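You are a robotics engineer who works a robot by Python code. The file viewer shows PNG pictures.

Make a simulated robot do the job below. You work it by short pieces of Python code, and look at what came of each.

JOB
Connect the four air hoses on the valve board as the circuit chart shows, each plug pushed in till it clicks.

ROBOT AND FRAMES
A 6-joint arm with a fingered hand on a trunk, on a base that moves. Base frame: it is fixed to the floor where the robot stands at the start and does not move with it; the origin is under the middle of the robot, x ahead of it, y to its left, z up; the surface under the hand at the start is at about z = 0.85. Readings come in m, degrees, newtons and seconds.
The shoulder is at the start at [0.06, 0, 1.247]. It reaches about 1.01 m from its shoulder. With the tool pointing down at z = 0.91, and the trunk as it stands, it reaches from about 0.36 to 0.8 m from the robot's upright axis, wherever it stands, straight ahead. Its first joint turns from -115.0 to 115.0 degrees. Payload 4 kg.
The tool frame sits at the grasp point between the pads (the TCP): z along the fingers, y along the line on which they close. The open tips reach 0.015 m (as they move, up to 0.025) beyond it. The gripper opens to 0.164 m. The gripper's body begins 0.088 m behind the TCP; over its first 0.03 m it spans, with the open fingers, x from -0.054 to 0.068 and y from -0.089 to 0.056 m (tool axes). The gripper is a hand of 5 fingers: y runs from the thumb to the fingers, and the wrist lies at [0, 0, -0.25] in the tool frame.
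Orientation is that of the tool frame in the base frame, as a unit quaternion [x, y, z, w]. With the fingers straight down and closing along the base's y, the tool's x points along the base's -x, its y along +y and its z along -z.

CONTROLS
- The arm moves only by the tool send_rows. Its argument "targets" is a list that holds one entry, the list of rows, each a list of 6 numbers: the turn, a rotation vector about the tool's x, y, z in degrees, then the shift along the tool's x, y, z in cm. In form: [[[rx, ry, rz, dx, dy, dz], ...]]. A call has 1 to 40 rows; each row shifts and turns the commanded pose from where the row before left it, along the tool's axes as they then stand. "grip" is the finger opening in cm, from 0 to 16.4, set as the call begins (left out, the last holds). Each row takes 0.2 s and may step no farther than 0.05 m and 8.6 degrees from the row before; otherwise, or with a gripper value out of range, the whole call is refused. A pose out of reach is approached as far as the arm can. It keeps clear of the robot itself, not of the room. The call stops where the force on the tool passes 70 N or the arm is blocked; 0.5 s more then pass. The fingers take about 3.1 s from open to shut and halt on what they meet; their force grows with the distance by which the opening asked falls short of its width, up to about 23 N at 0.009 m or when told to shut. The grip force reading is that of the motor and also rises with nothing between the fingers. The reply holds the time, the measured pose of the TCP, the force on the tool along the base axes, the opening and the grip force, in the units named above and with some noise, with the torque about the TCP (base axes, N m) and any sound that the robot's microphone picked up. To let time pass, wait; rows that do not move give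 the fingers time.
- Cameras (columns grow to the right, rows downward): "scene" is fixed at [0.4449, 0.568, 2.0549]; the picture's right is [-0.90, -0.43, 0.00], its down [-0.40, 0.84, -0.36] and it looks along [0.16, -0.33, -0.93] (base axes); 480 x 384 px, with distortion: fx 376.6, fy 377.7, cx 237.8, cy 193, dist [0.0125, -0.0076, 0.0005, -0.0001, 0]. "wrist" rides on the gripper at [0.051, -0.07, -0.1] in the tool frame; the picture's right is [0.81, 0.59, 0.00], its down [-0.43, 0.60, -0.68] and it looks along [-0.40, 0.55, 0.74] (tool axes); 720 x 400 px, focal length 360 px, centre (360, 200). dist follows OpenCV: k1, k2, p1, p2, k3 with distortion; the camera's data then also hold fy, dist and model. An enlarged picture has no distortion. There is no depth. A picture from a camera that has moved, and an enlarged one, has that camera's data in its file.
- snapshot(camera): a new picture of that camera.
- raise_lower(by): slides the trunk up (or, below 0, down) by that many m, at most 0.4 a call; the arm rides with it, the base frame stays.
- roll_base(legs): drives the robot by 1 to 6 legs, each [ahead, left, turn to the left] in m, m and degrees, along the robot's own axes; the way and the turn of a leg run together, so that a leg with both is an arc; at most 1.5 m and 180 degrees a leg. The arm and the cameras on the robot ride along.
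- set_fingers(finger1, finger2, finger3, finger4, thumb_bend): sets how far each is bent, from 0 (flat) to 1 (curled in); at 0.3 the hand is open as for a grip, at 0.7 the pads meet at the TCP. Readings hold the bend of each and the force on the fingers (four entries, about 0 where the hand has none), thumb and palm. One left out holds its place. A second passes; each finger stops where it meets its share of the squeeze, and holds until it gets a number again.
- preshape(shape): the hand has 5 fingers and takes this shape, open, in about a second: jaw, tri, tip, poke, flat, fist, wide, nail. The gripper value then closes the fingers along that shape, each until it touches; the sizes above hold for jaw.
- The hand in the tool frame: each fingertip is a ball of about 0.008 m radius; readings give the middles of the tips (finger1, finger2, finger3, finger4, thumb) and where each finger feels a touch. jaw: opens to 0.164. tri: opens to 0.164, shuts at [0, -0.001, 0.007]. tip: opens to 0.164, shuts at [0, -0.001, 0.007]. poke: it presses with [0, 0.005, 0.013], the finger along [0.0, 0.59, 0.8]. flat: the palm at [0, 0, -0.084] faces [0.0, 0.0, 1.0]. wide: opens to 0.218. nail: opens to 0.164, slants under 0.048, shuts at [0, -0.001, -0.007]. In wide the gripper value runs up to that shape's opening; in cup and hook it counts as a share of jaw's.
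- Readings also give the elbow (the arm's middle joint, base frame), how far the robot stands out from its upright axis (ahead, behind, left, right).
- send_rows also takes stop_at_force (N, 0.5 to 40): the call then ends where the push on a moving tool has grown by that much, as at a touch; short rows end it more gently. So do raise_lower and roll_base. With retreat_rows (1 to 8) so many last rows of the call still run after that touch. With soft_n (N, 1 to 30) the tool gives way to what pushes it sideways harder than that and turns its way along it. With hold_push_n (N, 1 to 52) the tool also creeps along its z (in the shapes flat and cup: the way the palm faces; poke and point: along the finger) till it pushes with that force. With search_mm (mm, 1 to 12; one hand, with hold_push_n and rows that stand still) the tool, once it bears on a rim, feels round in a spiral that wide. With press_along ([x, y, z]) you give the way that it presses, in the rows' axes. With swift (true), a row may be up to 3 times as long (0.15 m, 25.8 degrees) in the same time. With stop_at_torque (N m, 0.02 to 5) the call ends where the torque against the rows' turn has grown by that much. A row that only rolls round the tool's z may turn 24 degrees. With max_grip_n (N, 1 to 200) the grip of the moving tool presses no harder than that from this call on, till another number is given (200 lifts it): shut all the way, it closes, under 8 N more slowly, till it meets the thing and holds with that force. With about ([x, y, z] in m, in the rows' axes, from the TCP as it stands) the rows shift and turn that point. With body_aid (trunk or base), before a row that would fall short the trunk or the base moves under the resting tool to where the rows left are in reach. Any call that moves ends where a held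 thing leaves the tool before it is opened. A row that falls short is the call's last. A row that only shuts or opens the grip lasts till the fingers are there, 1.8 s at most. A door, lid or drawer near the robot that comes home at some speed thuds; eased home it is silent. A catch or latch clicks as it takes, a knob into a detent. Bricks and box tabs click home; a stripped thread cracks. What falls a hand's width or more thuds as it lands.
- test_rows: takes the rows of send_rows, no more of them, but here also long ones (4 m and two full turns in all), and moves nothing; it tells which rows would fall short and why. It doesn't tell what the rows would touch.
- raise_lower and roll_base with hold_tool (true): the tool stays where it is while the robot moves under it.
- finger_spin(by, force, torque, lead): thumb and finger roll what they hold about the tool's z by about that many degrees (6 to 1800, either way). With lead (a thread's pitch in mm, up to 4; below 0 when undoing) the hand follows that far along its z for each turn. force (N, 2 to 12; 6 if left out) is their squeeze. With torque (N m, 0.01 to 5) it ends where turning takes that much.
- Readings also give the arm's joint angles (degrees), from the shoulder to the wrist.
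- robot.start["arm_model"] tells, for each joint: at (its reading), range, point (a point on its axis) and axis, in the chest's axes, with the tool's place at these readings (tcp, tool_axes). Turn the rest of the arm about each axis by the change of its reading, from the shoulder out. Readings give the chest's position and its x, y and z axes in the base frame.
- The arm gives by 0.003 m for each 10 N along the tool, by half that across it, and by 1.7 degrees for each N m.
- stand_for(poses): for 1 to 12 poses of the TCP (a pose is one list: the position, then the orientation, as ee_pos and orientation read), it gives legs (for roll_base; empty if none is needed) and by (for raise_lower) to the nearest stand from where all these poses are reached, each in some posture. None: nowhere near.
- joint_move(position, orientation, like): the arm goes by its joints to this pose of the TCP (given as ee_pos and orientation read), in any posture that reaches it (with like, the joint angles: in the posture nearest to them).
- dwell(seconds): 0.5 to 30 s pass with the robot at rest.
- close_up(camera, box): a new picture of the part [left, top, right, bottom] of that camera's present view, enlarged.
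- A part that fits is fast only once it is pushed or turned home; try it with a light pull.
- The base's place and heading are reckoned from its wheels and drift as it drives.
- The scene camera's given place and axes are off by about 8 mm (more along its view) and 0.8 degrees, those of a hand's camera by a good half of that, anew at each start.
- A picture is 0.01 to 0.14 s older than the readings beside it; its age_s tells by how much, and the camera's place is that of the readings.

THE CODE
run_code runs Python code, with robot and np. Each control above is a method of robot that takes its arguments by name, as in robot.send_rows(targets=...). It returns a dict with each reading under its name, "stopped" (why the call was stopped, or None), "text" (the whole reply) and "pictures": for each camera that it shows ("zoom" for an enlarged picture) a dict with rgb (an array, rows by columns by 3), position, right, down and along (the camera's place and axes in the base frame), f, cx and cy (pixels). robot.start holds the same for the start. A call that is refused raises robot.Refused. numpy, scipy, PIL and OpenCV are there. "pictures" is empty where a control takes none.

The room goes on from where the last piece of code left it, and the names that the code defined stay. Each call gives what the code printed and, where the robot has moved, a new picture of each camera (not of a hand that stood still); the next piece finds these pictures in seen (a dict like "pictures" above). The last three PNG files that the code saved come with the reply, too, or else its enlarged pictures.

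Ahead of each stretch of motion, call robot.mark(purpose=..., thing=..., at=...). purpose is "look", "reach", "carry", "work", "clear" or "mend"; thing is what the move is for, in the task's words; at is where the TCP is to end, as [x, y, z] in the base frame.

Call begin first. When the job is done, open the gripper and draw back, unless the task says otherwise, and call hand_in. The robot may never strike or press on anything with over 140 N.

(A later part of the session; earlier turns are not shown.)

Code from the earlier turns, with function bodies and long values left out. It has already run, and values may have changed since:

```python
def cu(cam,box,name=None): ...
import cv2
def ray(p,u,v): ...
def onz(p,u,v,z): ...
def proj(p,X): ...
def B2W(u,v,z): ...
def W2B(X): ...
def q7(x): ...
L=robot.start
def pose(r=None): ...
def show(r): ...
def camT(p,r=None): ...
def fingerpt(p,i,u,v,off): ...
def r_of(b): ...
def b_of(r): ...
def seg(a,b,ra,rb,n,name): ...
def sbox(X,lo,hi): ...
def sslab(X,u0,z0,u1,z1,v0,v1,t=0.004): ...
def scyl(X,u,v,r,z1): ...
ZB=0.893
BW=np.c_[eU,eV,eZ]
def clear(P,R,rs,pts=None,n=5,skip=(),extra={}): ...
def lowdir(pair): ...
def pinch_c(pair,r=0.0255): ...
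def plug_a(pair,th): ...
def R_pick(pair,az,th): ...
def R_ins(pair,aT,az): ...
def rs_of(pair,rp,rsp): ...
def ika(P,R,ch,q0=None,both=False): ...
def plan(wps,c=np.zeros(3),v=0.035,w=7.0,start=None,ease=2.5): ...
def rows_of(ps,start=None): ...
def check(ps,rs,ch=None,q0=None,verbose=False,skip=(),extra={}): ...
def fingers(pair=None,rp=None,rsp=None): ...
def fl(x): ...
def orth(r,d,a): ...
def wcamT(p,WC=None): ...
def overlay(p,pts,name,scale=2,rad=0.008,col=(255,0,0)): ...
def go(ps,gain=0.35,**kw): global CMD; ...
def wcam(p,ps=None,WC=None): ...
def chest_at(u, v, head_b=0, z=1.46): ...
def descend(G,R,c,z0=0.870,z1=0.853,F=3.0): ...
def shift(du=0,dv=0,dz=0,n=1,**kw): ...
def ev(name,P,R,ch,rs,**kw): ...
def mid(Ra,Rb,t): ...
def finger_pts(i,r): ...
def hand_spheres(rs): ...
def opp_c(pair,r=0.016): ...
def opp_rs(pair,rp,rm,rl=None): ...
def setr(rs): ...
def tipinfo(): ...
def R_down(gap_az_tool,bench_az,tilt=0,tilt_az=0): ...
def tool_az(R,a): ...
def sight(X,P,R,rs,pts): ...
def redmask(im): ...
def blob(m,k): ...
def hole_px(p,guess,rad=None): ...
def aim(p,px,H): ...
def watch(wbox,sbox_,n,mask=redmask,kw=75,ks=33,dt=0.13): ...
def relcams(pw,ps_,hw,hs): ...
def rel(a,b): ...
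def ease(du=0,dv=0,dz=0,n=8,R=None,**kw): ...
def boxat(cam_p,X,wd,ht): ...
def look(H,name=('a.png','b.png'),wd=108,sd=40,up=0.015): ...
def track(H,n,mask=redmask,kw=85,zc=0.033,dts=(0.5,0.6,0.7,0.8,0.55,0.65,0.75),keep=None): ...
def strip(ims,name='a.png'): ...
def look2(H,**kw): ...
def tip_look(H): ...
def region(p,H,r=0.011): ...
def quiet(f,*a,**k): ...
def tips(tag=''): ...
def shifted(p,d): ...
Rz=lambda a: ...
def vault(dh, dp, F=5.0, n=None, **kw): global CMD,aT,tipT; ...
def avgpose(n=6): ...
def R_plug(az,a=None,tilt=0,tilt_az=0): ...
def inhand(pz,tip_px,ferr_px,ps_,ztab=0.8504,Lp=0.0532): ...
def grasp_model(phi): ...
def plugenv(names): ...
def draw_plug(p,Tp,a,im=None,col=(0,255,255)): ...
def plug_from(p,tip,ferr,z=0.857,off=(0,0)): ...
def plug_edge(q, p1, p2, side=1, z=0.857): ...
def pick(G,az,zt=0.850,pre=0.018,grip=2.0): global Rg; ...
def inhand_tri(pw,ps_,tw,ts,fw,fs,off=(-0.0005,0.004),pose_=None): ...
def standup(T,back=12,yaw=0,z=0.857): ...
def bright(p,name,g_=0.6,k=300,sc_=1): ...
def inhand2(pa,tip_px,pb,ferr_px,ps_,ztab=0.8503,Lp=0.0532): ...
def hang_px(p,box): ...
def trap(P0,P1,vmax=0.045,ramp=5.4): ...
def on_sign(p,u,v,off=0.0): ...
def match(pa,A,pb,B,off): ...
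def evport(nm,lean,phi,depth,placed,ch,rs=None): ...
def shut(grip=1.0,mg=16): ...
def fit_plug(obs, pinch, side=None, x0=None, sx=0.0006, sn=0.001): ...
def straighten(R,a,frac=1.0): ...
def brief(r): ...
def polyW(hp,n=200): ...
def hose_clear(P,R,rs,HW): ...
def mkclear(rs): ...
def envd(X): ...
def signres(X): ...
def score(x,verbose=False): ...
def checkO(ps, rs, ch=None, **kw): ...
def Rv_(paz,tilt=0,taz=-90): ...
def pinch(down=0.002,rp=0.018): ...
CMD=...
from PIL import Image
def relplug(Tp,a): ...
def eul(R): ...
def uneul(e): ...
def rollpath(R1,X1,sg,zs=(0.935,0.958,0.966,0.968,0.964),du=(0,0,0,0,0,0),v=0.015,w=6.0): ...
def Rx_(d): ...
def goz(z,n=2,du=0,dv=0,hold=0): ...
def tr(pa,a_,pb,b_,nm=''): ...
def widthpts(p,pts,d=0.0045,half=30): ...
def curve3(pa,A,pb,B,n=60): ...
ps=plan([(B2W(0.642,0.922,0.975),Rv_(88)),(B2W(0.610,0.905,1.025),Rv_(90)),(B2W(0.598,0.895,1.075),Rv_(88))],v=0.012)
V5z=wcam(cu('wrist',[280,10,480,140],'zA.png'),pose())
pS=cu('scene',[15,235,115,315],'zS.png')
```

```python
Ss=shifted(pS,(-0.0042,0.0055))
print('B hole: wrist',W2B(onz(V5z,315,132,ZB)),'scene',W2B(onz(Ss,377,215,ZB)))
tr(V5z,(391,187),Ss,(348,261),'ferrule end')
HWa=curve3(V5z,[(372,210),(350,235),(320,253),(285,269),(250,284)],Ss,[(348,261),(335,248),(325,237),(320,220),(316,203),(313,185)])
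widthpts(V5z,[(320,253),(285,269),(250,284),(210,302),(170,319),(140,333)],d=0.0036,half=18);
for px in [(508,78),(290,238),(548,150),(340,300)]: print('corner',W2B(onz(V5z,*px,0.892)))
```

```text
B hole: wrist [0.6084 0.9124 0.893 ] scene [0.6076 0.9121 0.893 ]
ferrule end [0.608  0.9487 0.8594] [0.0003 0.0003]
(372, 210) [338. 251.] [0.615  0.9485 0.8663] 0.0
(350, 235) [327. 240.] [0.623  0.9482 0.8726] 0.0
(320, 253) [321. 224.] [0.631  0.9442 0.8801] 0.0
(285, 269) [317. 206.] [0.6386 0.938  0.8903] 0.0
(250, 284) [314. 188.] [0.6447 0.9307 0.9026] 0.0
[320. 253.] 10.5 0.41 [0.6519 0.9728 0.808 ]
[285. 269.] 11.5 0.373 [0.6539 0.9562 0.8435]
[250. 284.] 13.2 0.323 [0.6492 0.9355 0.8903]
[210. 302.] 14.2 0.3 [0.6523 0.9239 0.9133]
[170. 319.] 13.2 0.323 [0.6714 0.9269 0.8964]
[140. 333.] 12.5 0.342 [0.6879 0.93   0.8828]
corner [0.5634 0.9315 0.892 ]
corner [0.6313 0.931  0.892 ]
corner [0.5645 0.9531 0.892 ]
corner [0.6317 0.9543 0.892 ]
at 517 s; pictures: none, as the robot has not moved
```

```python
ps=plan([(B2W(0.622,0.908,1.055),Rv_(85)),(B2W(0.644,0.922,1.015),Rv_(80))],v=0.014);checkO(ps,[0.033]*5,skip=('table',))
robot.mark(purpose='mend',thing='red hose near its free plug',at=[float(x) for x in B2W(0.645,0.931,0.91)])
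r=go(ps,grip=5.0)
V6=wcam(robot.snapshot(camera='wrist')['pictures']['wrist'],pose());Image.fromarray(V6['rgb']).resize((1440,800),Image.BICUBIC).save('w.png')
V6z=wcam(cu('wrist',[240,10,500,240],'zA.png'),pose())
pS=cu('scene',[15,225,115,305],'zS.png')
```

```text
8 rows; qmin [-27.  54.  70.   0.  38. -39.] qmax [-25.  68.  88.   0.  42. -33.] maxstep [0. 2. 3. 0. 1. 1.] end [-25.  68.  70.   0.  42. -33.] 
    [(43, 'bsign', 'f1prox', 0), (55, 'rib2', 'f1prox', 0), (64, 'air', 'f4mid', 7), (102, 'gauge', 'f2tip', 7), (106, 'blocks', 'f1tip', 7)]
t 518.9 stopped None B [0.6442 0.9206 1.015 ] F [-0.4, -0.6, 0.4] T [0.01, 0.0, -0.01] q [-25.3, 67.9, 0.0, 70.2, -0.2, 41.7, -32.6]
  bend [0.58, 0.58, 0.58, 0.58, 0.58] ff [0.1, 0.0, 0.0, 0.0, 0.1, 0.0] gap 0.05 gf 0.1 {}
  meas-cmd mm [ 0.2 -1.4  0. ] deg [-0.1  -0.13 -0.01]
at 519 s; pictures: scene, wrist, w.png, zA.png, zS.png
```

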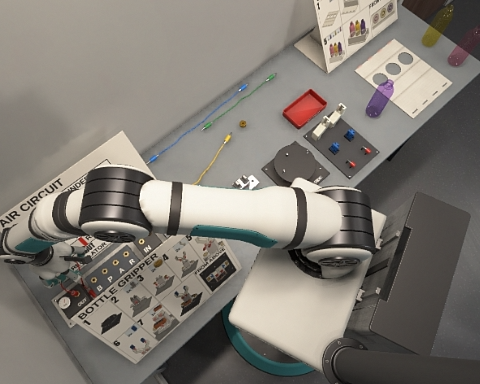

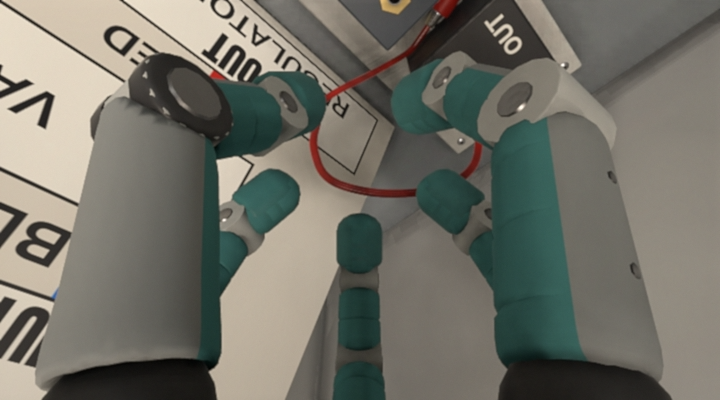

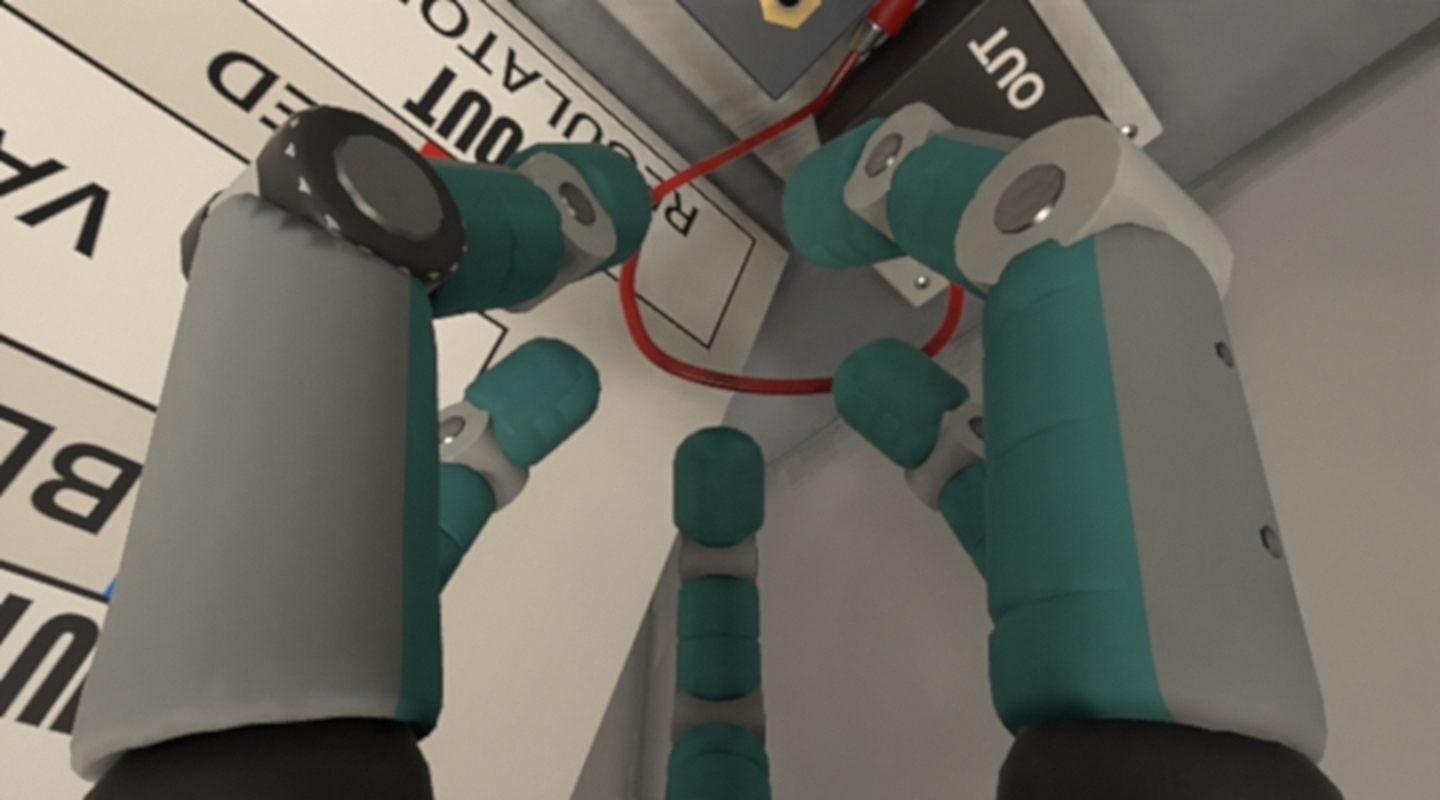

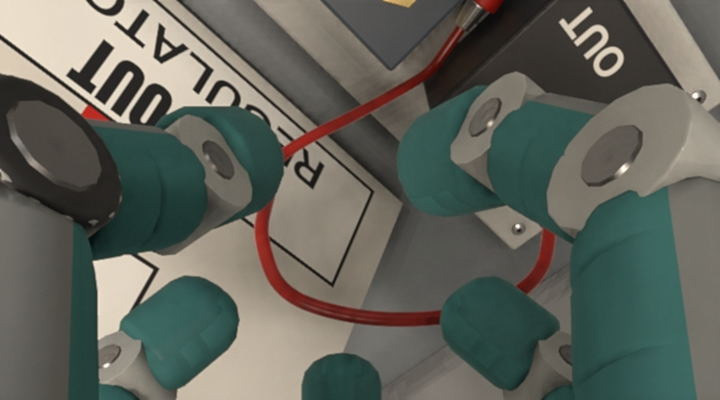

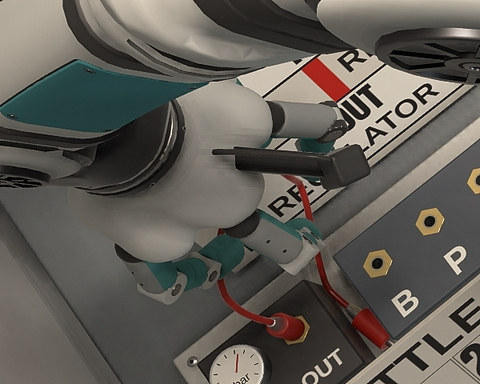

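```python
Ss=shifted(pS,(-0.0042,0.0060))
SP=[(348,308),(335,296),(325,285),(320,268),(316,250),(312,228),(308,208),(303,190),(296,180),(285,175),(270,175),(255,180)]
HWa=curve3(V6z,[(450,45),(430,72),(395,92),(360,111),(325,130),(292,149),(264,215),(263,245),(276,280)],Ss,SP)
HWb=curve3(V6z,[(548,238),(543,265),(527,285)],Ss,[(272,323),(255,318),(240,310),(227,298),(222,283),(220,260),(221,232)])
widthpts(V6z,[(264,215),(263,245),(276,280),(300,302),(340,314),(385,319),(430,318)],d=0.0036,half=14);
```

```text
(450, 45) [342. 302.] [0.6149 0.9503 0.857 ] 0.0
(430, 72) [328. 288.] [0.6265 0.951  0.8619] 0.0
(395, 92) [320. 268.] [0.6433 0.9492 0.8548] 0.0
(360, 111) [314. 240.] [0.6531 0.9377 0.876 ] 0.0
(325, 130) [309. 213.] [0.6601 0.926  0.8997] 0.0
(292, 149) [303. 192.] [0.6691 0.919  0.9113] 0.0
(264, 215) [273. 175.] [0.6795 0.9206 0.9398] 1.8
(263, 245) [285. 175.] [0.6424 0.9002 1.0153] 2.5
(276, 280) [285. 175.] [0.631  0.8958 1.0406] 1.9
(548, 238) [236. 306.] [0.616  0.9755 0.9644] 0.0
(543, 265) [227. 297.] [0.6197 0.9741 0.9753] 0.0
(527, 285) [223. 285.] [0.6242 0.9698 0.9838] 0.0
[264. 215.] 11.5 0.203 [0.6777 0.917  0.9465]
[263. 245.] 12.5 0.184 [0.6743 0.9168 0.9666]
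[276. 280.] 12.5 0.182 [0.6766 0.9245 0.974 ]
[300. 302.] 12.8 0.178 [0.6728 0.9312 0.9808]
[340. 314.] 12.8 0.177 [0.667  0.941  0.9831]
[385. 319.] 12.8 0.177 [0.659  0.9509 0.9841]
[430. 318.] 12.8 0.179 [0.6501 0.9599 0.984 ]
at 519 s; pictures: none, as the robot has not moved
```

```python
HWr=np.array([B2W(*p) for p in [(0.608,0.949,0.862),(0.625,0.948,0.868),(0.637,0.940,0.883),(0.648,0.931,0.897),(0.656,0.925,0.907),(0.667,0.918,0.922),(0.677,0.917,0.947),(0.675,0.922,0.97),(0.672,0.932,0.981),(0.66,0.95,0.984),(0.65,0.96,0.984),(0.635,0.968,0.982),(0.62,0.974,0.972),(0.611,0.974,0.95),(0.609,0.9725,0.928)]])
def dense(H,n=6):
    t=np.linspace(0,len(H)-1,n*len(H));return np.c_[[np.interp(t,range(len(H)),H[:,k]) for k in range(3)]].T
HWd=dense(HWr)
plugOUT={'pOUT':lambda X:np.minimum(scyl(X,0.612,0.966,0.007,ZB+0.027),scyl(X,0.612,0.966,0.0045,ZB+0.037))}
ps=plan([(B2W(0.654,0.934,1.005),Rv_(110,3,180)),(B2W(0.656,0.936,0.98),Rv_(118,5,180)),(B2W(0.656,0.932,0.95),Rv_(118,5,180))],v=0.012);checkO(ps,[0.033]*5,skip=('table',),extra=plugOUT)
print([hose_clear(p,r_,[0.033]*5,HWd) for p,r_ in ps])
ps2=plan([(B2W(0.653,0.927,0.9115),Rv_(118,5,180))],v=0.008,start=ps[-1]);checkO(ps2,[0.024]*5,skip=('table',),extra=plugOUT)
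print([hose_clear(p,r_,[0.024]*5,HWd) for p,r_ in ps2])
```

```text
11 rows; qmin [-27.  68.  63.  -6.  37. -64.] qmax [-25.  77.  70.  -0.  42. -33.] maxstep [0. 2. 1. 1. 1. 6.] end [-27.  77.  63.  -6.  37. -64.] 
    [(20, 'air', 'f4mid', 10), (20, 'pOUT', 'f2tip', 10), (39, 'blocks', 'f2tip', 10), (52, 'gauge', 'f2tip', 10), (75, 'bsign', 'cam', 0)]
[(np.float64(14.4), 'f3tip'), (np.float64(14.1), 'f3tip'), (np.float64(13.4), 'f3tip'), (np.float64(12.2), 'f3tip'), (np.float64(10.0), 'f3tip'), (np.float64(5.0), 'f3tip'), (np.float64(4.4), 'f3tip'), (np.float64(4.2), 'f5tip'), (np.float64(3.2), 'f5tip'), (np.float64(3.4), 'f5tip'), (np.float64(4.0), 'f5tip')]
7 rows; qmin [-27.  68.  59.  -6.  35. -64.] qmax [-25.  82.  70.  -0.  42. -33.] maxstep [ 1. 10.  7.  6.  5. 32.] end [-27.  82.  59.  -6.  35. -64.] 
    [(2, 'blocks', 'f2tip', 6), (10, 'air', 'f4mid', 6), (10, 'pOUT', 'f2mid', 5), (41, 'gauge', 'f2mid', 6), (93, 'bsign', 'wrist', 5)]
[(np.float64(-1.2), 'f5tip'), (np.float64(-1.6), 'f5tip'), (np.float64(-1.3), 'f5tip'), (np.float64(-0.4), 'f5tip'), (np.float64(3.0), 'f5tip'), (np.float64(4.7), 'f3prox'), (np.float64(3.8), 'f3prox')]
at 519 s; pictures: none, as the robot has not moved
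```

```python
r=go(ps)
V7z=wcam(cu('wrist',[200,20,540,400],'zA.png'),pose())
im=V7z['rgb'].copy()
for X in HWd: cv2.circle(im,tuple(int(x) for x in proj(V7z,X)),1,(0,255,255),-1)
Image.fromarray(im).save('zA.png')
```

```text
t 521.4 stopped None B [0.6572 0.9318 0.9491] F [0.1, -0.4, 0.4] T [-0.04, 0.0, 0.03] q [-26.6, 77.1, 0.0, 63.1, -6.2, 36.6, -64.4]
  bend [0.58, 0.58, 0.58, 0.58, 0.58] ff [0.1, 0.0, 0.0, 0.1, 0.1, 0.0] gap 0.05 gf 0.1 {}
  meas-cmd mm [ 1.2 -0.2 -0.9] deg [-0.21  0.08 -0.11]
at 521 s; pictures: scene, wrist, zA.png
```

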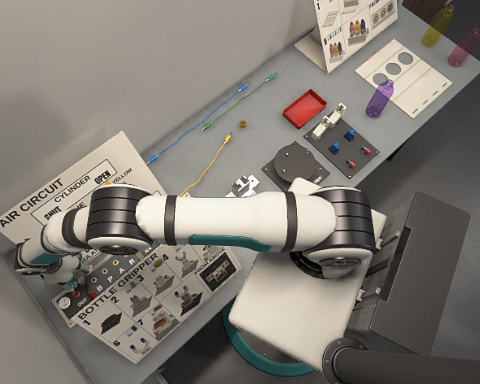

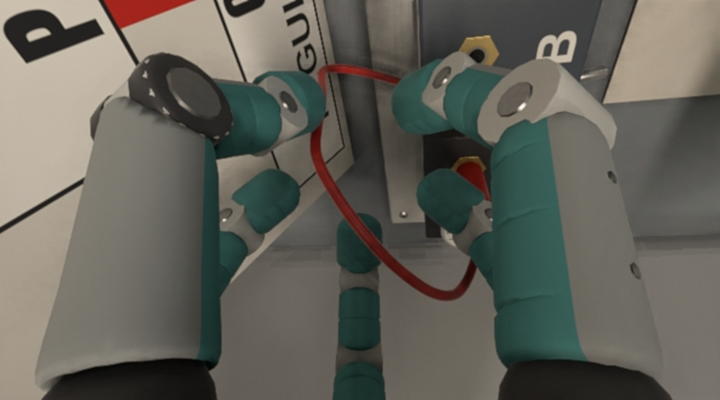

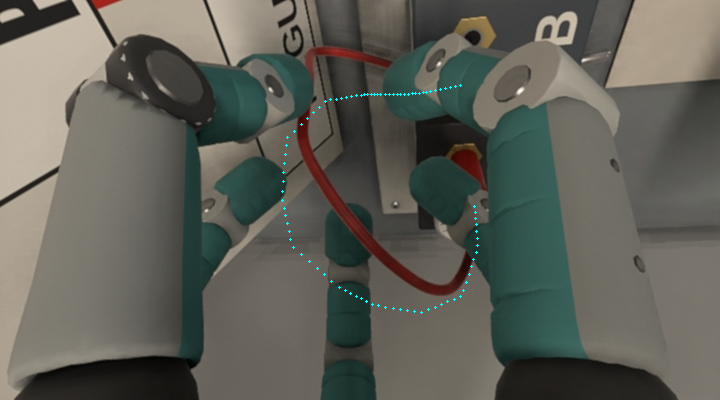

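```python
V7=wcam(robot.snapshot(camera='wrist')['pictures']['wrist'],pose())
A7=[(398,80),(375,74),(350,69),(330,69),(322,80),(316,140),(320,165),(335,190),(355,222),(380,252),(410,280),(440,295),(460,290),(472,268)]
B6=[(450,45),(430,72),(395,92),(360,111),(325,130),(292,149),(272,180),(264,215),(263,245),(276,280),(300,302),(340,314),(385,319),(430,318),(480,308),(527,285),(543,265),(548,238)]
HWa=curve3(V7,A7,V6z,B6)
pzA=cu('wrist',[280,40,460,220],'zA.png');V7y=wcam(pzA,pose())
pS=cu('scene',[15,225,115,305],'zS.png')
P,R=pose()
for t in L['fingertips']: print(W2B(P+R@np.array(t)))
```

```text
(398, 80) [434.  67.] [0.6511 1.0092 0.6956] 0.0
(375, 74) [414.  81.] [0.6814 1.0323 0.6221] 0.0
(350, 69) [381. 100.] [0.7141 1.03   0.6049] 0.0
(330, 69) [346. 119.] [0.7232 0.9986 0.6757] 0.0
(322, 80) [312. 138.] [0.6987 0.9501 0.813 ] 0.0
(316, 140) [269. 193.] [0.671  0.9139 0.945 ] 0.0
(320, 165) [265. 209.] [0.6654 0.9103 0.9646] 0.0
(335, 190) [264. 214.] [0.6574 0.9054 0.9821] 0.0
(355, 222) [264. 221.] [0.6501 0.9012 0.9975] 0.0
(380, 252) [264. 221.] [0.6439 0.8976 1.0087] 0.0
(410, 280) [264. 218.] [0.6386 0.8942 1.017 ] 0.0
(440, 295) [266. 208.] [0.6344 0.8917 1.0213] 0.0
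(460, 290) [269. 194.] [0.6318 0.8903 1.0214] 0.0
(472, 268) [275. 175.] [0.6298 0.8897 1.0182] 0.0
[0.6358 0.9083 0.9413]
[0.6288 0.946  0.9406]
[0.6624 0.9633 0.9437]
[0.6909 0.9376 0.9454]
[0.6735 0.9019 0.9442]
at 521 s; pictures: zA.png, zS.png
```

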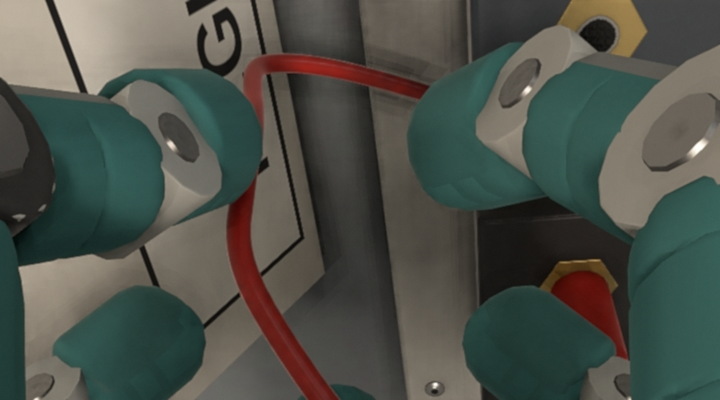

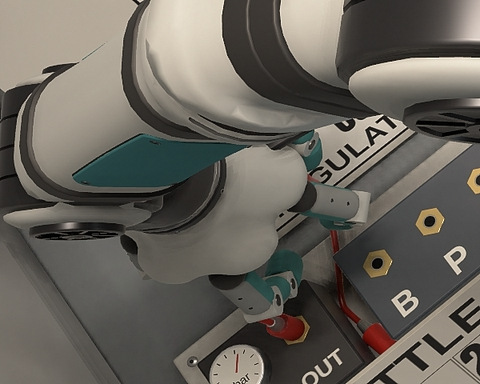

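```python
z1=wcam(cu('wrist',[305,55,425,122],'zA.png'),pose())
z2=wcam(cu('wrist',[295,120,435,260],'zB.png'),pose())
def topx(p,q,pts): return [tuple(proj(p,ray(q,*x)[0]+ray(q,*x)[1]*0.2)) for x in pts]
W1=widthpts(z1,topx(z1,V7,[(392,78),(375,74),(362,71),(350,69),(335,68)]),d=0.0036,half=26)
W2=widthpts(z2,topx(z2,V7,[(316,142),(318,158),(324,174),(335,191),(345,207)]),d=0.0036,half=26)
Ss=shifted(pS,(-0.0042,0.0060))
curve3(V7,[(398,80),(375,74),(350,69),(330,69),(322,80)],Ss,[(355,322),(342,305),(340,280),(337,255),(333,232),(328,210),(320,190),(312,178),(305,170)]);
```

```text
[521. 137.] 36.8 0.236 [0.6493 0.9445 0.8349]
[420. 113.] 40.0 0.217 [0.6577 0.9335 0.8515]
[342.  95.] 42.5 0.205 [0.6633 0.9262 0.8624]
[270.  84.] 44.0 0.199 [0.6685 0.922  0.8681]
[181.  78.] 44.2 0.198 [0.6759 0.9201 0.8693]
[220.  63.] 28.0 0.136 [0.6731 0.9182 0.9397]
[226. 109.] 29.2 0.129 [0.6712 0.9193 0.9484]
[243. 154.] 30.5 0.123 [0.6678 0.9204 0.9562]
[274. 203.] 31.0 0.12 [0.6641 0.9239 0.9614]
[303. 249.] 31.5 0.118 [0.6606 0.9269 0.966 ]
(398, 80) [336. 250.] [0.6445 0.9337 0.8602] 0.0
(375, 74) [332. 228.] [0.6561 0.9268 0.8656] 0.0
(350, 69) [327. 207.] [0.6681 0.9211 0.8697] 0.0
(330, 69) [320. 191.] [0.6768 0.9171 0.8767] 0.0
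(322, 80) [313. 180.] [0.6762 0.9126 0.8991] 0.0
at 521 s; pictures: zA.png, zB.png
```

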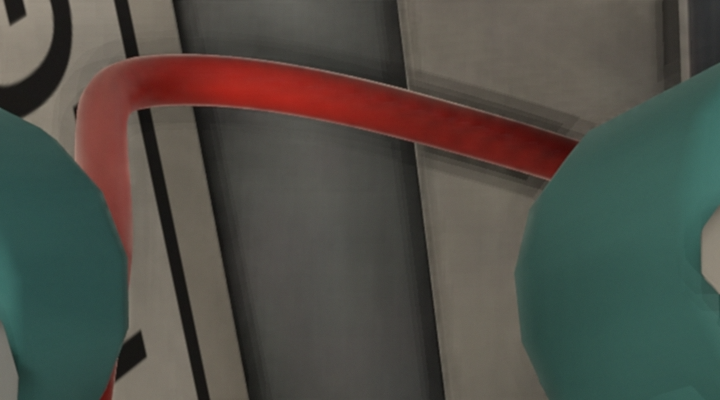

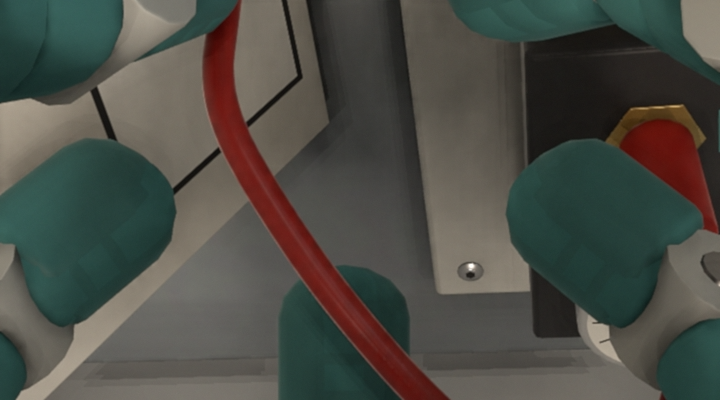

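```python
robot.mark(purpose='mend',thing='red hose: draw its plug back along the slot',at=[float(x) for x in B2W(0.65,0.925,0.995)])
P0=CMD[0]+B2W(0.007,-0.008,0)
r=go([((CMD[0]+P0)/2,CMD[1])]+[(P0,CMD[1])]*6,grip=0,max_grip_n=16,gain=0);tips()
pz=cu('wrist',[200,20,540,400],'zA.png')
```

```text
t 523.3 stopped None B [0.6639 0.9238 0.9508] F [-0.7, -0.4, -1.0] T [0.02, 0.05, -0.02] q [-25.6, 76.8, 0.0, 63.6, -6.2, 36.3, -65.4]
  bend [0.67, 0.67, 0.67, 0.67, 0.7] ff [0.1, 0.0, 0.0, 0.0, 0.1, 0.0] gap 0.0001 gf 0.1 {}
  meas-cmd mm [ 0.5 -0.2  1.1] deg [-0.13  0.05 -0.07]
  r [10.8 13.2 12.1 11.   9.2] az [ 101.   35.  -34. -103.  179.] z [10.1  8.2  7.7  9.4  9.3]
    pair [0.6529 0.9299 0.9416] [0.6659 0.9358 0.9432] sep 14.3
at 523 s; pictures: scene, wrist, zA.png
```

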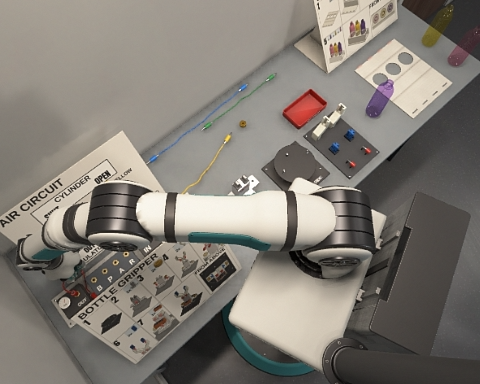

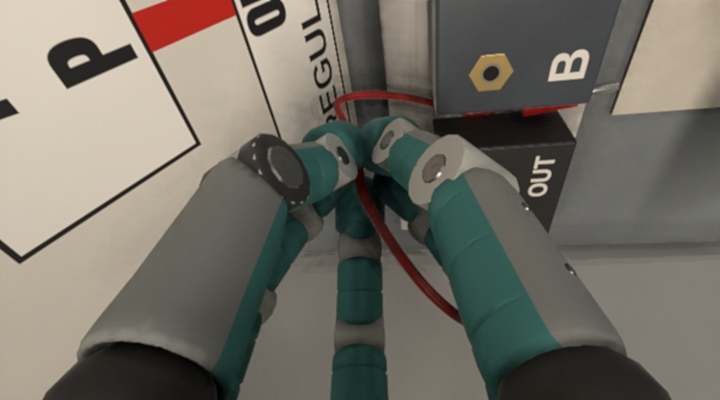

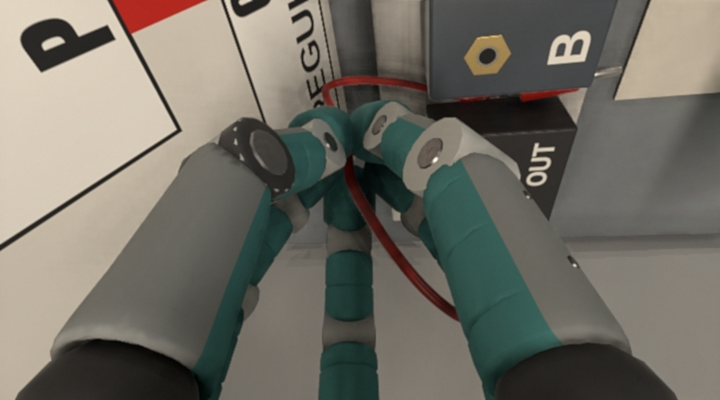

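```python
ps=plan([(B2W(0.675,0.926,0.972),Rv_(122,7,180)),(B2W(0.688,0.934,0.995),Rv_(130,9,180))],v=0.007);checkO(ps,[0.012]*5,skip=('table',),extra=plugOUT)
r=go(ps,stop_at_force=2.5);tips()
V8=wcam(robot.snapshot(camera='wrist')['pictures']['wrist'],pose());Image.fromarray(V8['rgb']).resize((1440,800),Image.BICUBIC).save('w.png')
pS=cu('scene',[15,215,125,303],'zS.png')
```

```text
10 rows; qmin [-26.  73.  63. -11.  36. -74.] qmax [-26.  77.  65.  -6.  37. -65.] maxstep [0. 1. 0. 1. 0. 1.] end [-26.  73.  64. -11.  37. -74.] 
    [(26, 'air', 'f4prox', 0), (43, 'pOUT', 'f2mid', 0), (49, 'blocks', 'f2tip', 0), (74, 'gauge', 'f2mid', 0), (103, 'lwall', 'f3prox', 9)]
t 526.4 stopped None B [0.6886 0.9339 0.9968] F [-1.5, 1.4, -1.4] T [-0.06, 0.0, 0.0] q [-25.7, 72.5, 0.0, 64.4, -10.9, 37.4, -74.0]
  bend [0.66, 0.65, 0.65, 0.66, 0.7] ff [0.0, 0.1, 0.1, 0.0, 0.0, 0.0] gap 0.0001 gf 15.9 {}
  meas-cmd mm [ 0.6 -0.1  1.8] deg [0.   0.14 0.16]
  r [7.8 9.8 8.6 7.1 5.4] az [ 101.   27.  -38. -106. -176.] z [11.  12.  10.4 10.1 10. ]
    pair [0.6815 0.9376 0.9836] [0.6899 0.9425 0.9865] sep 10.1
at 526 s; pictures: scene, wrist, w.png, zS.png
```

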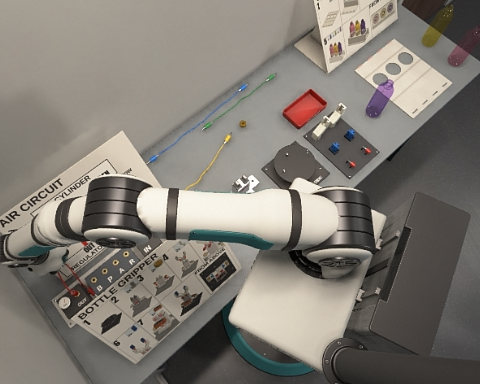

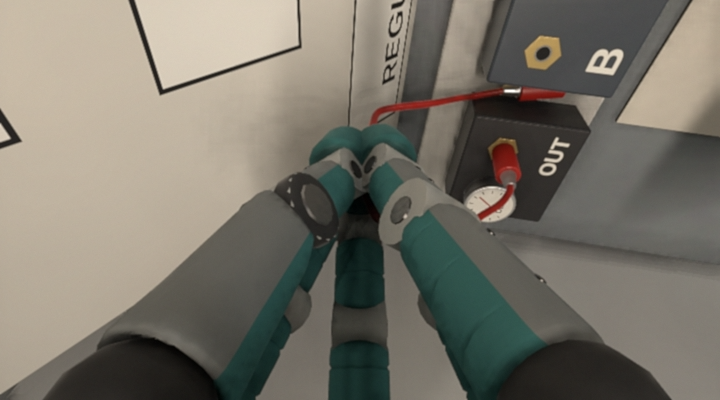

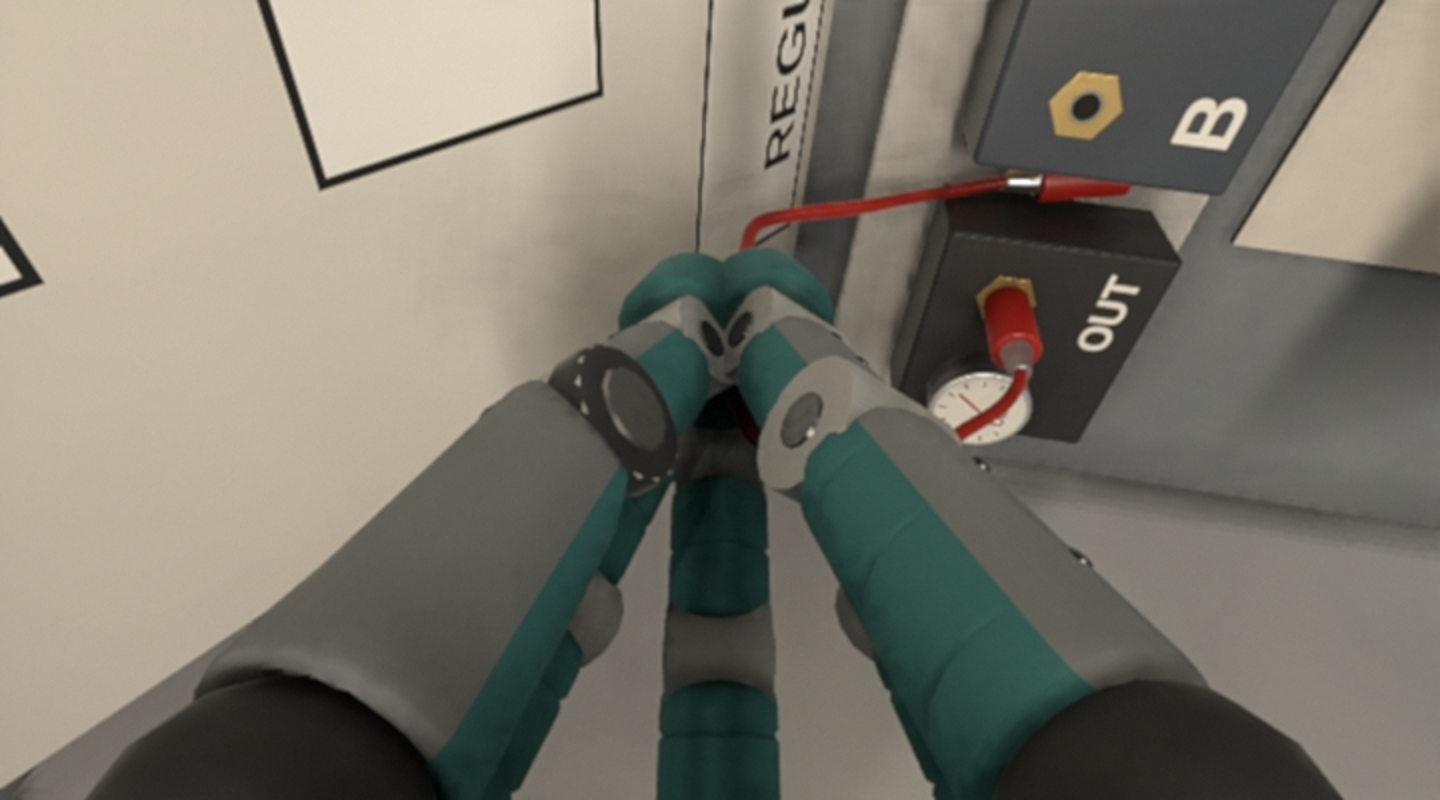

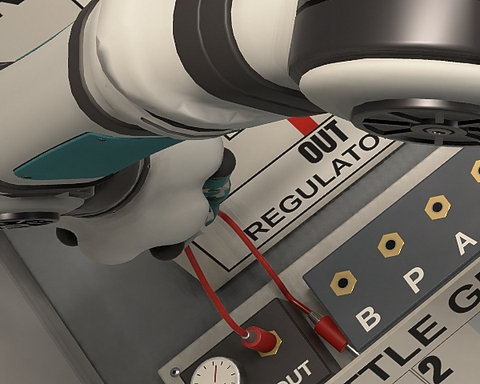

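```python
ps=[tuple(CMD)]*2+plan([(B2W(0.668,0.932,0.997),Rv_(116,5,180))],v=0.006);checkO(ps,[0.038]*5,skip=('table',),extra=plugOUT)
robot.mark(purpose='reach',thing='red hose near its free plug',at=[float(x) for x in B2W(0.65,0.93,0.91)])
r=go(ps,grip=6.2);tips()
V9=wcam(robot.snapshot(camera='wrist')['pictures']['wrist'],pose());Image.fromarray(V9['rgb']).resize((1440,800),Image.BICUBIC).save('w.png')
pS=cu('scene',[15,215,125,303],'zS.png')
```

```text
8 rows; qmin [-26.  72.  64. -11.  37. -74.] qmax [-26.  73.  66.  -6.  39. -64.] maxstep [0. 0. 0. 1. 1. 2.] end [-26.  72.  66.  -6.  39. -64.] 
    [(15, 'air', 'f4tip', 0), (56, 'pOUT', 'f2tip', 7), (84, 'blocks', 'f2tip', 0), (85, 'gauge', 'f2tip', 7), (89, 'lwall', 'f3prox', 0)]
t 529.0 stopped None B [0.6673 0.9315 0.9958] F [-0.5, -0.8, -1.1] T [0.03, 0.0, 0.01] q [-25.9, 71.6, 0.0, 66.1, -5.7, 38.8, -63.6]
  bend [0.55, 0.55, 0.55, 0.55, 0.55] ff [0.1, 0.0, 0.0, 0.0, 0.0, 0.0] gap 0.0625 gf 0.3 {}
  meas-cmd mm [-0.7 -0.5 -1.2] deg [ 0.17 -0.08 -0.16]
  r [38.9 40.  39.1 38.8 38.8] az [ 107.   36.  -36. -108. -179.] z [7.1 6.9 6.7 6.7 6.3]
    pair [0.6328 0.9506 0.9859] [0.6745 0.9701 0.9898] sep 46.2
at 529 s; pictures: scene, wrist, w.png, zS.png
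```

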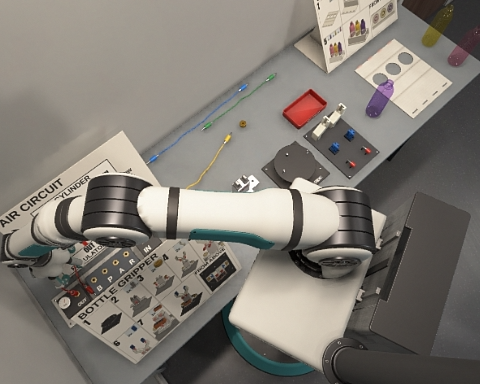

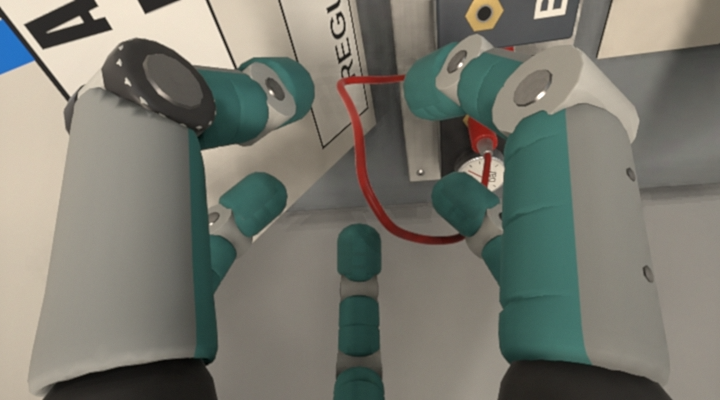

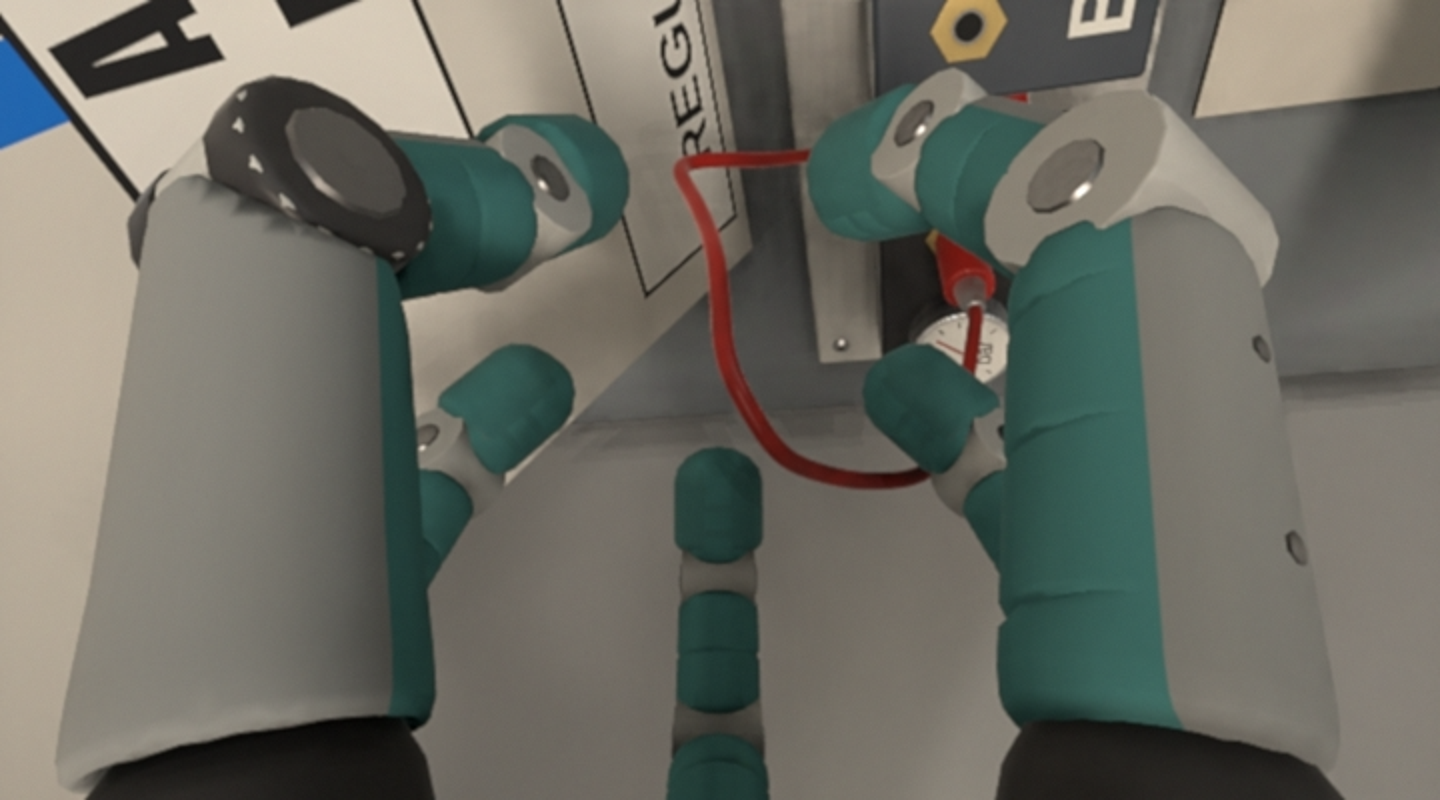

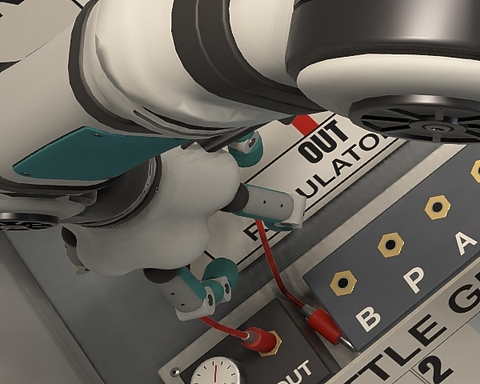

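```python
z1=wcam(cu('wrist',[310,65,430,132],'zA.png'),pose())
z2=wcam(cu('wrist',[310,125,430,192]),pose())
z3=wcam(cu('wrist',[350,185,470,252],'zB.png'),pose())
W0_=widthpts(z1,topx(z1,V9,[(400,78),(385,79),(370,80),(352,80)]),d=0.0036,half=26)
W1=widthpts(z1,topx(z1,V9,[(344,92),(350,104),(356,118)]),d=0.0036,half=30)
W2=widthpts(z2,topx(z2,V9,[(358,134),(360,150),(361,168),(365,184)]),d=0.0036,half=36)
W3=widthpts(z3,topx(z3,V9,[(371,199),(380,215),(392,229),(410,237),(430,240),(452,239)]),d=0.0036,half=40)
Ss=shifted(pS,(-0.0042,0.0060))
curve3(V9,[(400,78),(385,79),(370,80),(352,80),(342,84)],Ss,[(305,308),(292,297),(281,286),(273,265),(266,245),(260,222),(256,205),(254,190)]);
curve3(V9,[(487,160),(486,180),(460,237)],Ss,[(250,337),(235,333),(220,328),(205,321),(195,310),(190,290)]);
```

```text
[539.  78.] 33.0 0.262 [0.6564 0.9566 0.8579]
[450.  84.] 37.0 0.233 [0.6641 0.9438 0.8849]
[360.  89.] 41.0 0.21 [0.6703 0.933  0.906 ]
[253.  89.] 42.2 0.204 [0.679  0.929  0.9126]
[205. 161.] 42.2 0.192 [0.6822 0.9287 0.9259]
[241. 233.] 47.0 0.171 [0.6758 0.9248 0.9466]
[276. 316.] 46.5 0.171 [0.6739 0.9308 0.9493]
[288.  54.] 54.8 0.144 [0.6684 0.9225 0.9758]
[300. 149.] 57.5 0.136 [0.6671 0.9233 0.9856]
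[306. 257.] 58.5 0.133 [0.6667 0.9269 0.992 ]
[330. 352.] 60.8 0.128 [0.665  0.9282 0.9996]
[127.  84.] 60.5 0.128 [0.6632 0.9328 1.0026]
[181. 179.] 59.2 0.131 [0.6607 0.9393 1.0043]
[253. 263.] 59.0 0.132 [0.6569 0.944  1.007 ]
[360. 311.] 50.5 0.156 [0.6519 0.9644 0.9936]
[479. 328.] 48.5 0.164 [0.6438 0.9724 0.9895]
[611. 322.] 49.0 0.165 [0.6342 0.9729 0.9894]
(400, 78) [272. 262.] [0.6548 0.9426 0.8878] 0.0
(385, 79) [266. 246.] [0.6628 0.9373 0.8979] 0.0
(370, 80) [261. 227.] [0.6693 0.9298 0.913 ] 0.0
(352, 80) [257. 209.] [0.6763 0.9227 0.9259] 0.0
(342, 84) [254. 194.] [0.6767 0.9138 0.9485] 0.0
(487, 160) [241. 334.] [0.6102 0.9752 0.9323] 0.0
(486, 180) [227. 330.] [0.613  0.9768 0.9469] 0.0
(460, 237) [191. 294.] [0.6309 0.9709 0.9899] 0.0
at 529 s; pictures: zA.png, zB.png
```

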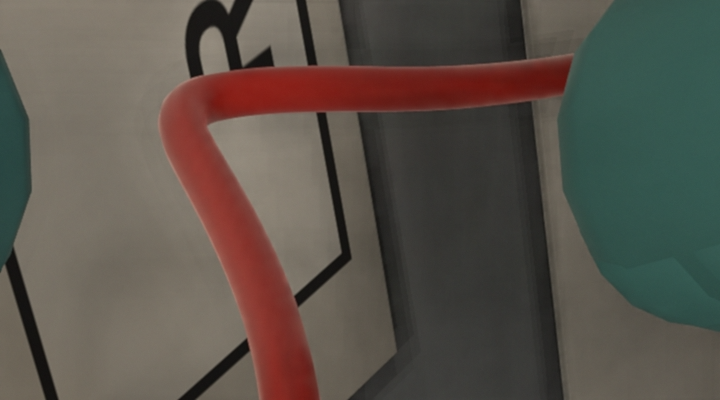

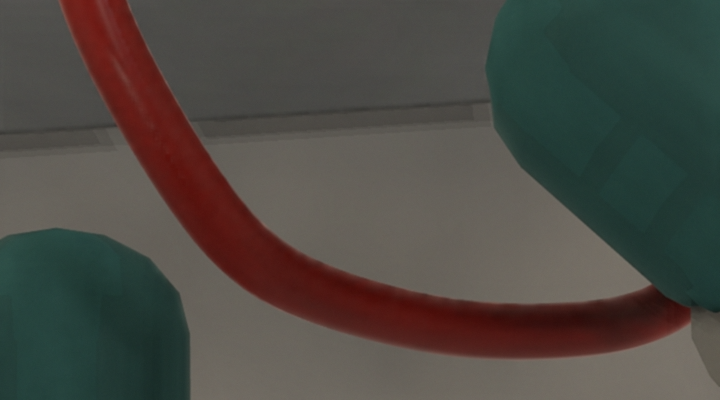

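```python
HWr=np.array([B2W(*p) for p in [(0.612,0.948,0.864),(0.63,0.949,0.872),(0.655,0.9426,0.888),(0.663,0.937,0.898),(0.669,0.930,0.911),(0.679,0.925,0.925),(0.675,0.925,0.948),(0.668,0.9225,0.976),(0.665,0.928,0.999),(0.657,0.944,1.005),(0.644,0.965,0.997),(0.631,0.971,0.99),(0.617,0.977,0.965),(0.611,0.975,0.94),(0.609,0.9725,0.928)]]);HWd=dense(HWr)
for paz in (116,122,128):
    ps=plan([(B2W(0.668,0.927,0.975),Rv_(paz,7,180)),(B2W(0.671,0.926,0.937),Rv_(paz,9,180))],v=0.011);checkO(ps,[0.027]*5,skip=('table',),extra=plugOUT)
    print([hose_clear(p,r_,[0.027]*5,HWd) for p,r_ in ps])
```

```text
8 rows; qmin [-26.  72.  63. -12.  33. -64.] qmax [-26.  79.  66.  -6.  39. -57.] maxstep [0. 1. 1. 1. 1. 1.] end [-26.  79.  63. -12.  33. -57.] 
    [(7, 'air', 'f4mid', 7), (23, 'pOUT', 'f2mid', 7), (31, 'blocks', 'f2tip', 7), (54, 'gauge', 'f2tip', 7), (97, 'lwall', 'f3prox', 0)]
[(np.float64(6.1), 'f2tip'), (np.float64(9.2), 'f2mid'), (np.float64(10.5), 'f2mid'), (np.float64(11.0), 'f2mid'), (np.float64(11.2), 'f2mid'), (np.float64(10.6), 'f2prox'), (np.float64(10.4), 'f2prox'), (np.float64(10.3), 'f2prox')]
8 rows; qmin [-26.  72.  63. -12.  33. -67.] qmax [-26.  79.  66.  -6.  39. -63.] maxstep [0. 1. 1. 1. 1. 1.] end [-26.  79.  63. -12.  33. -63.] 
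    [(8, 'air', 'f4mid', 7), (25, 'pOUT', 'f2mid', 7), (30, 'blocks', 'f2tip', 7), (56, 'gauge', 'f2mid', 7), (97, 'lwall', 'f3prox', 0)]
[(np.float64(6.5), 'f2tip'), (np.float64(11.3), 'f2mid'), (np.float64(12.3), 'f5tip'), (np.float64(12.7), 'f5tip'), (np.float64(12.1), 'f4tip'), (np.float64(11.2), 'f4tip'), (np.float64(10.9), 'f4tip'), (np.float64(10.9), 'f4tip')]
8 rows; qmin [-26.  72.  63. -12.  33. -72.] qmax [-26.  79.  66.  -6.  39. -64.] maxstep [0. 1. 1. 1. 1. 4.] end [-26.  79.  63. -12.  33. -69.] 
    [(9, 'air', 'f4mid', 7), (28, 'pOUT', 'f2mid', 7), (30, 'blocks', 'f2tip', 7), (59, 'gauge', 'f2mid', 7), (97, 'lwall', 'f3prox', 0)]
[(np.float64(7.0), 'f2tip'), (np.float64(11.3), 'f1tip'), (np.float64(10.7), 'f3mid'), (np.float64(11.3), 'f3mid'), (np.float64(12.4), 'f4tip'), (np.float64(10.5), 'f3prox'), (np.float64(8.6), 'f3prox'), (np.float64(8.4), 'f3prox')]
at 529 s; pictures: none, as the robot has not moved
```

```python
ps=plan([(B2W(0.668,0.927,0.975),Rv_(122,7,180)),(B2W(0.6705,0.926,0.936),Rv_(122,9,180))],v=0.010)
r=go(ps,grip=3.7)
z0=cu('wrist',[240,60,500,400],'z0.png')
r=go([tuple(CMD)]*8,grip=0,max_grip_n=16,gain=0);tips()
pz=cu('wrist',[200,20,620,400],'zA.png')
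```

```text
t 531.1 stopped None B [0.6694 0.9258 0.9364] F [-0.3, -0.8, -0.1] T [-0.01, 0.02, 0.03] q [-26.3, 78.4, 0.0, 63.2, -12.3, 32.9, -63.8]
  bend [0.61, 0.61, 0.61, 0.61, 0.61] ff [0.0, 0.1, 0.1, 0.1, 0.0, 0.1] gap 0.0362 gf 0.1 {}
  meas-cmd mm [-1.1 -0.2  0.4] deg [-0.25 -0.04  0.15]
t 533.7 stopped None B [0.6695 0.9257 0.9366] F [0.7, -0.4, -0.3] T [0.01, 0.03, 0.02] q [-26.3, 78.4, 0.0, 63.3, -12.3, 32.9, -63.8]
  bend [0.65, 0.65, 0.66, 0.66, 0.7] ff [0.1, 0.0, 0.0, 0.0, 0.0, 0.1] gap 0.0002 gf 15.8 {}
  meas-cmd mm [-0.6 -0.2  0.5] deg [0.03 0.08 0.23]
  r [9.1 8.9 7.7 8.8 7.7] az [ 104.   36.  -33. -110.  179.] z [10.7 10.4 11.7 11.3 10.1]
    pair [0.663 0.929 0.925] [0.6714 0.9334 0.9251] sep 9.5
at 534 s; pictures: scene, wrist, z0.png, zA.png
```

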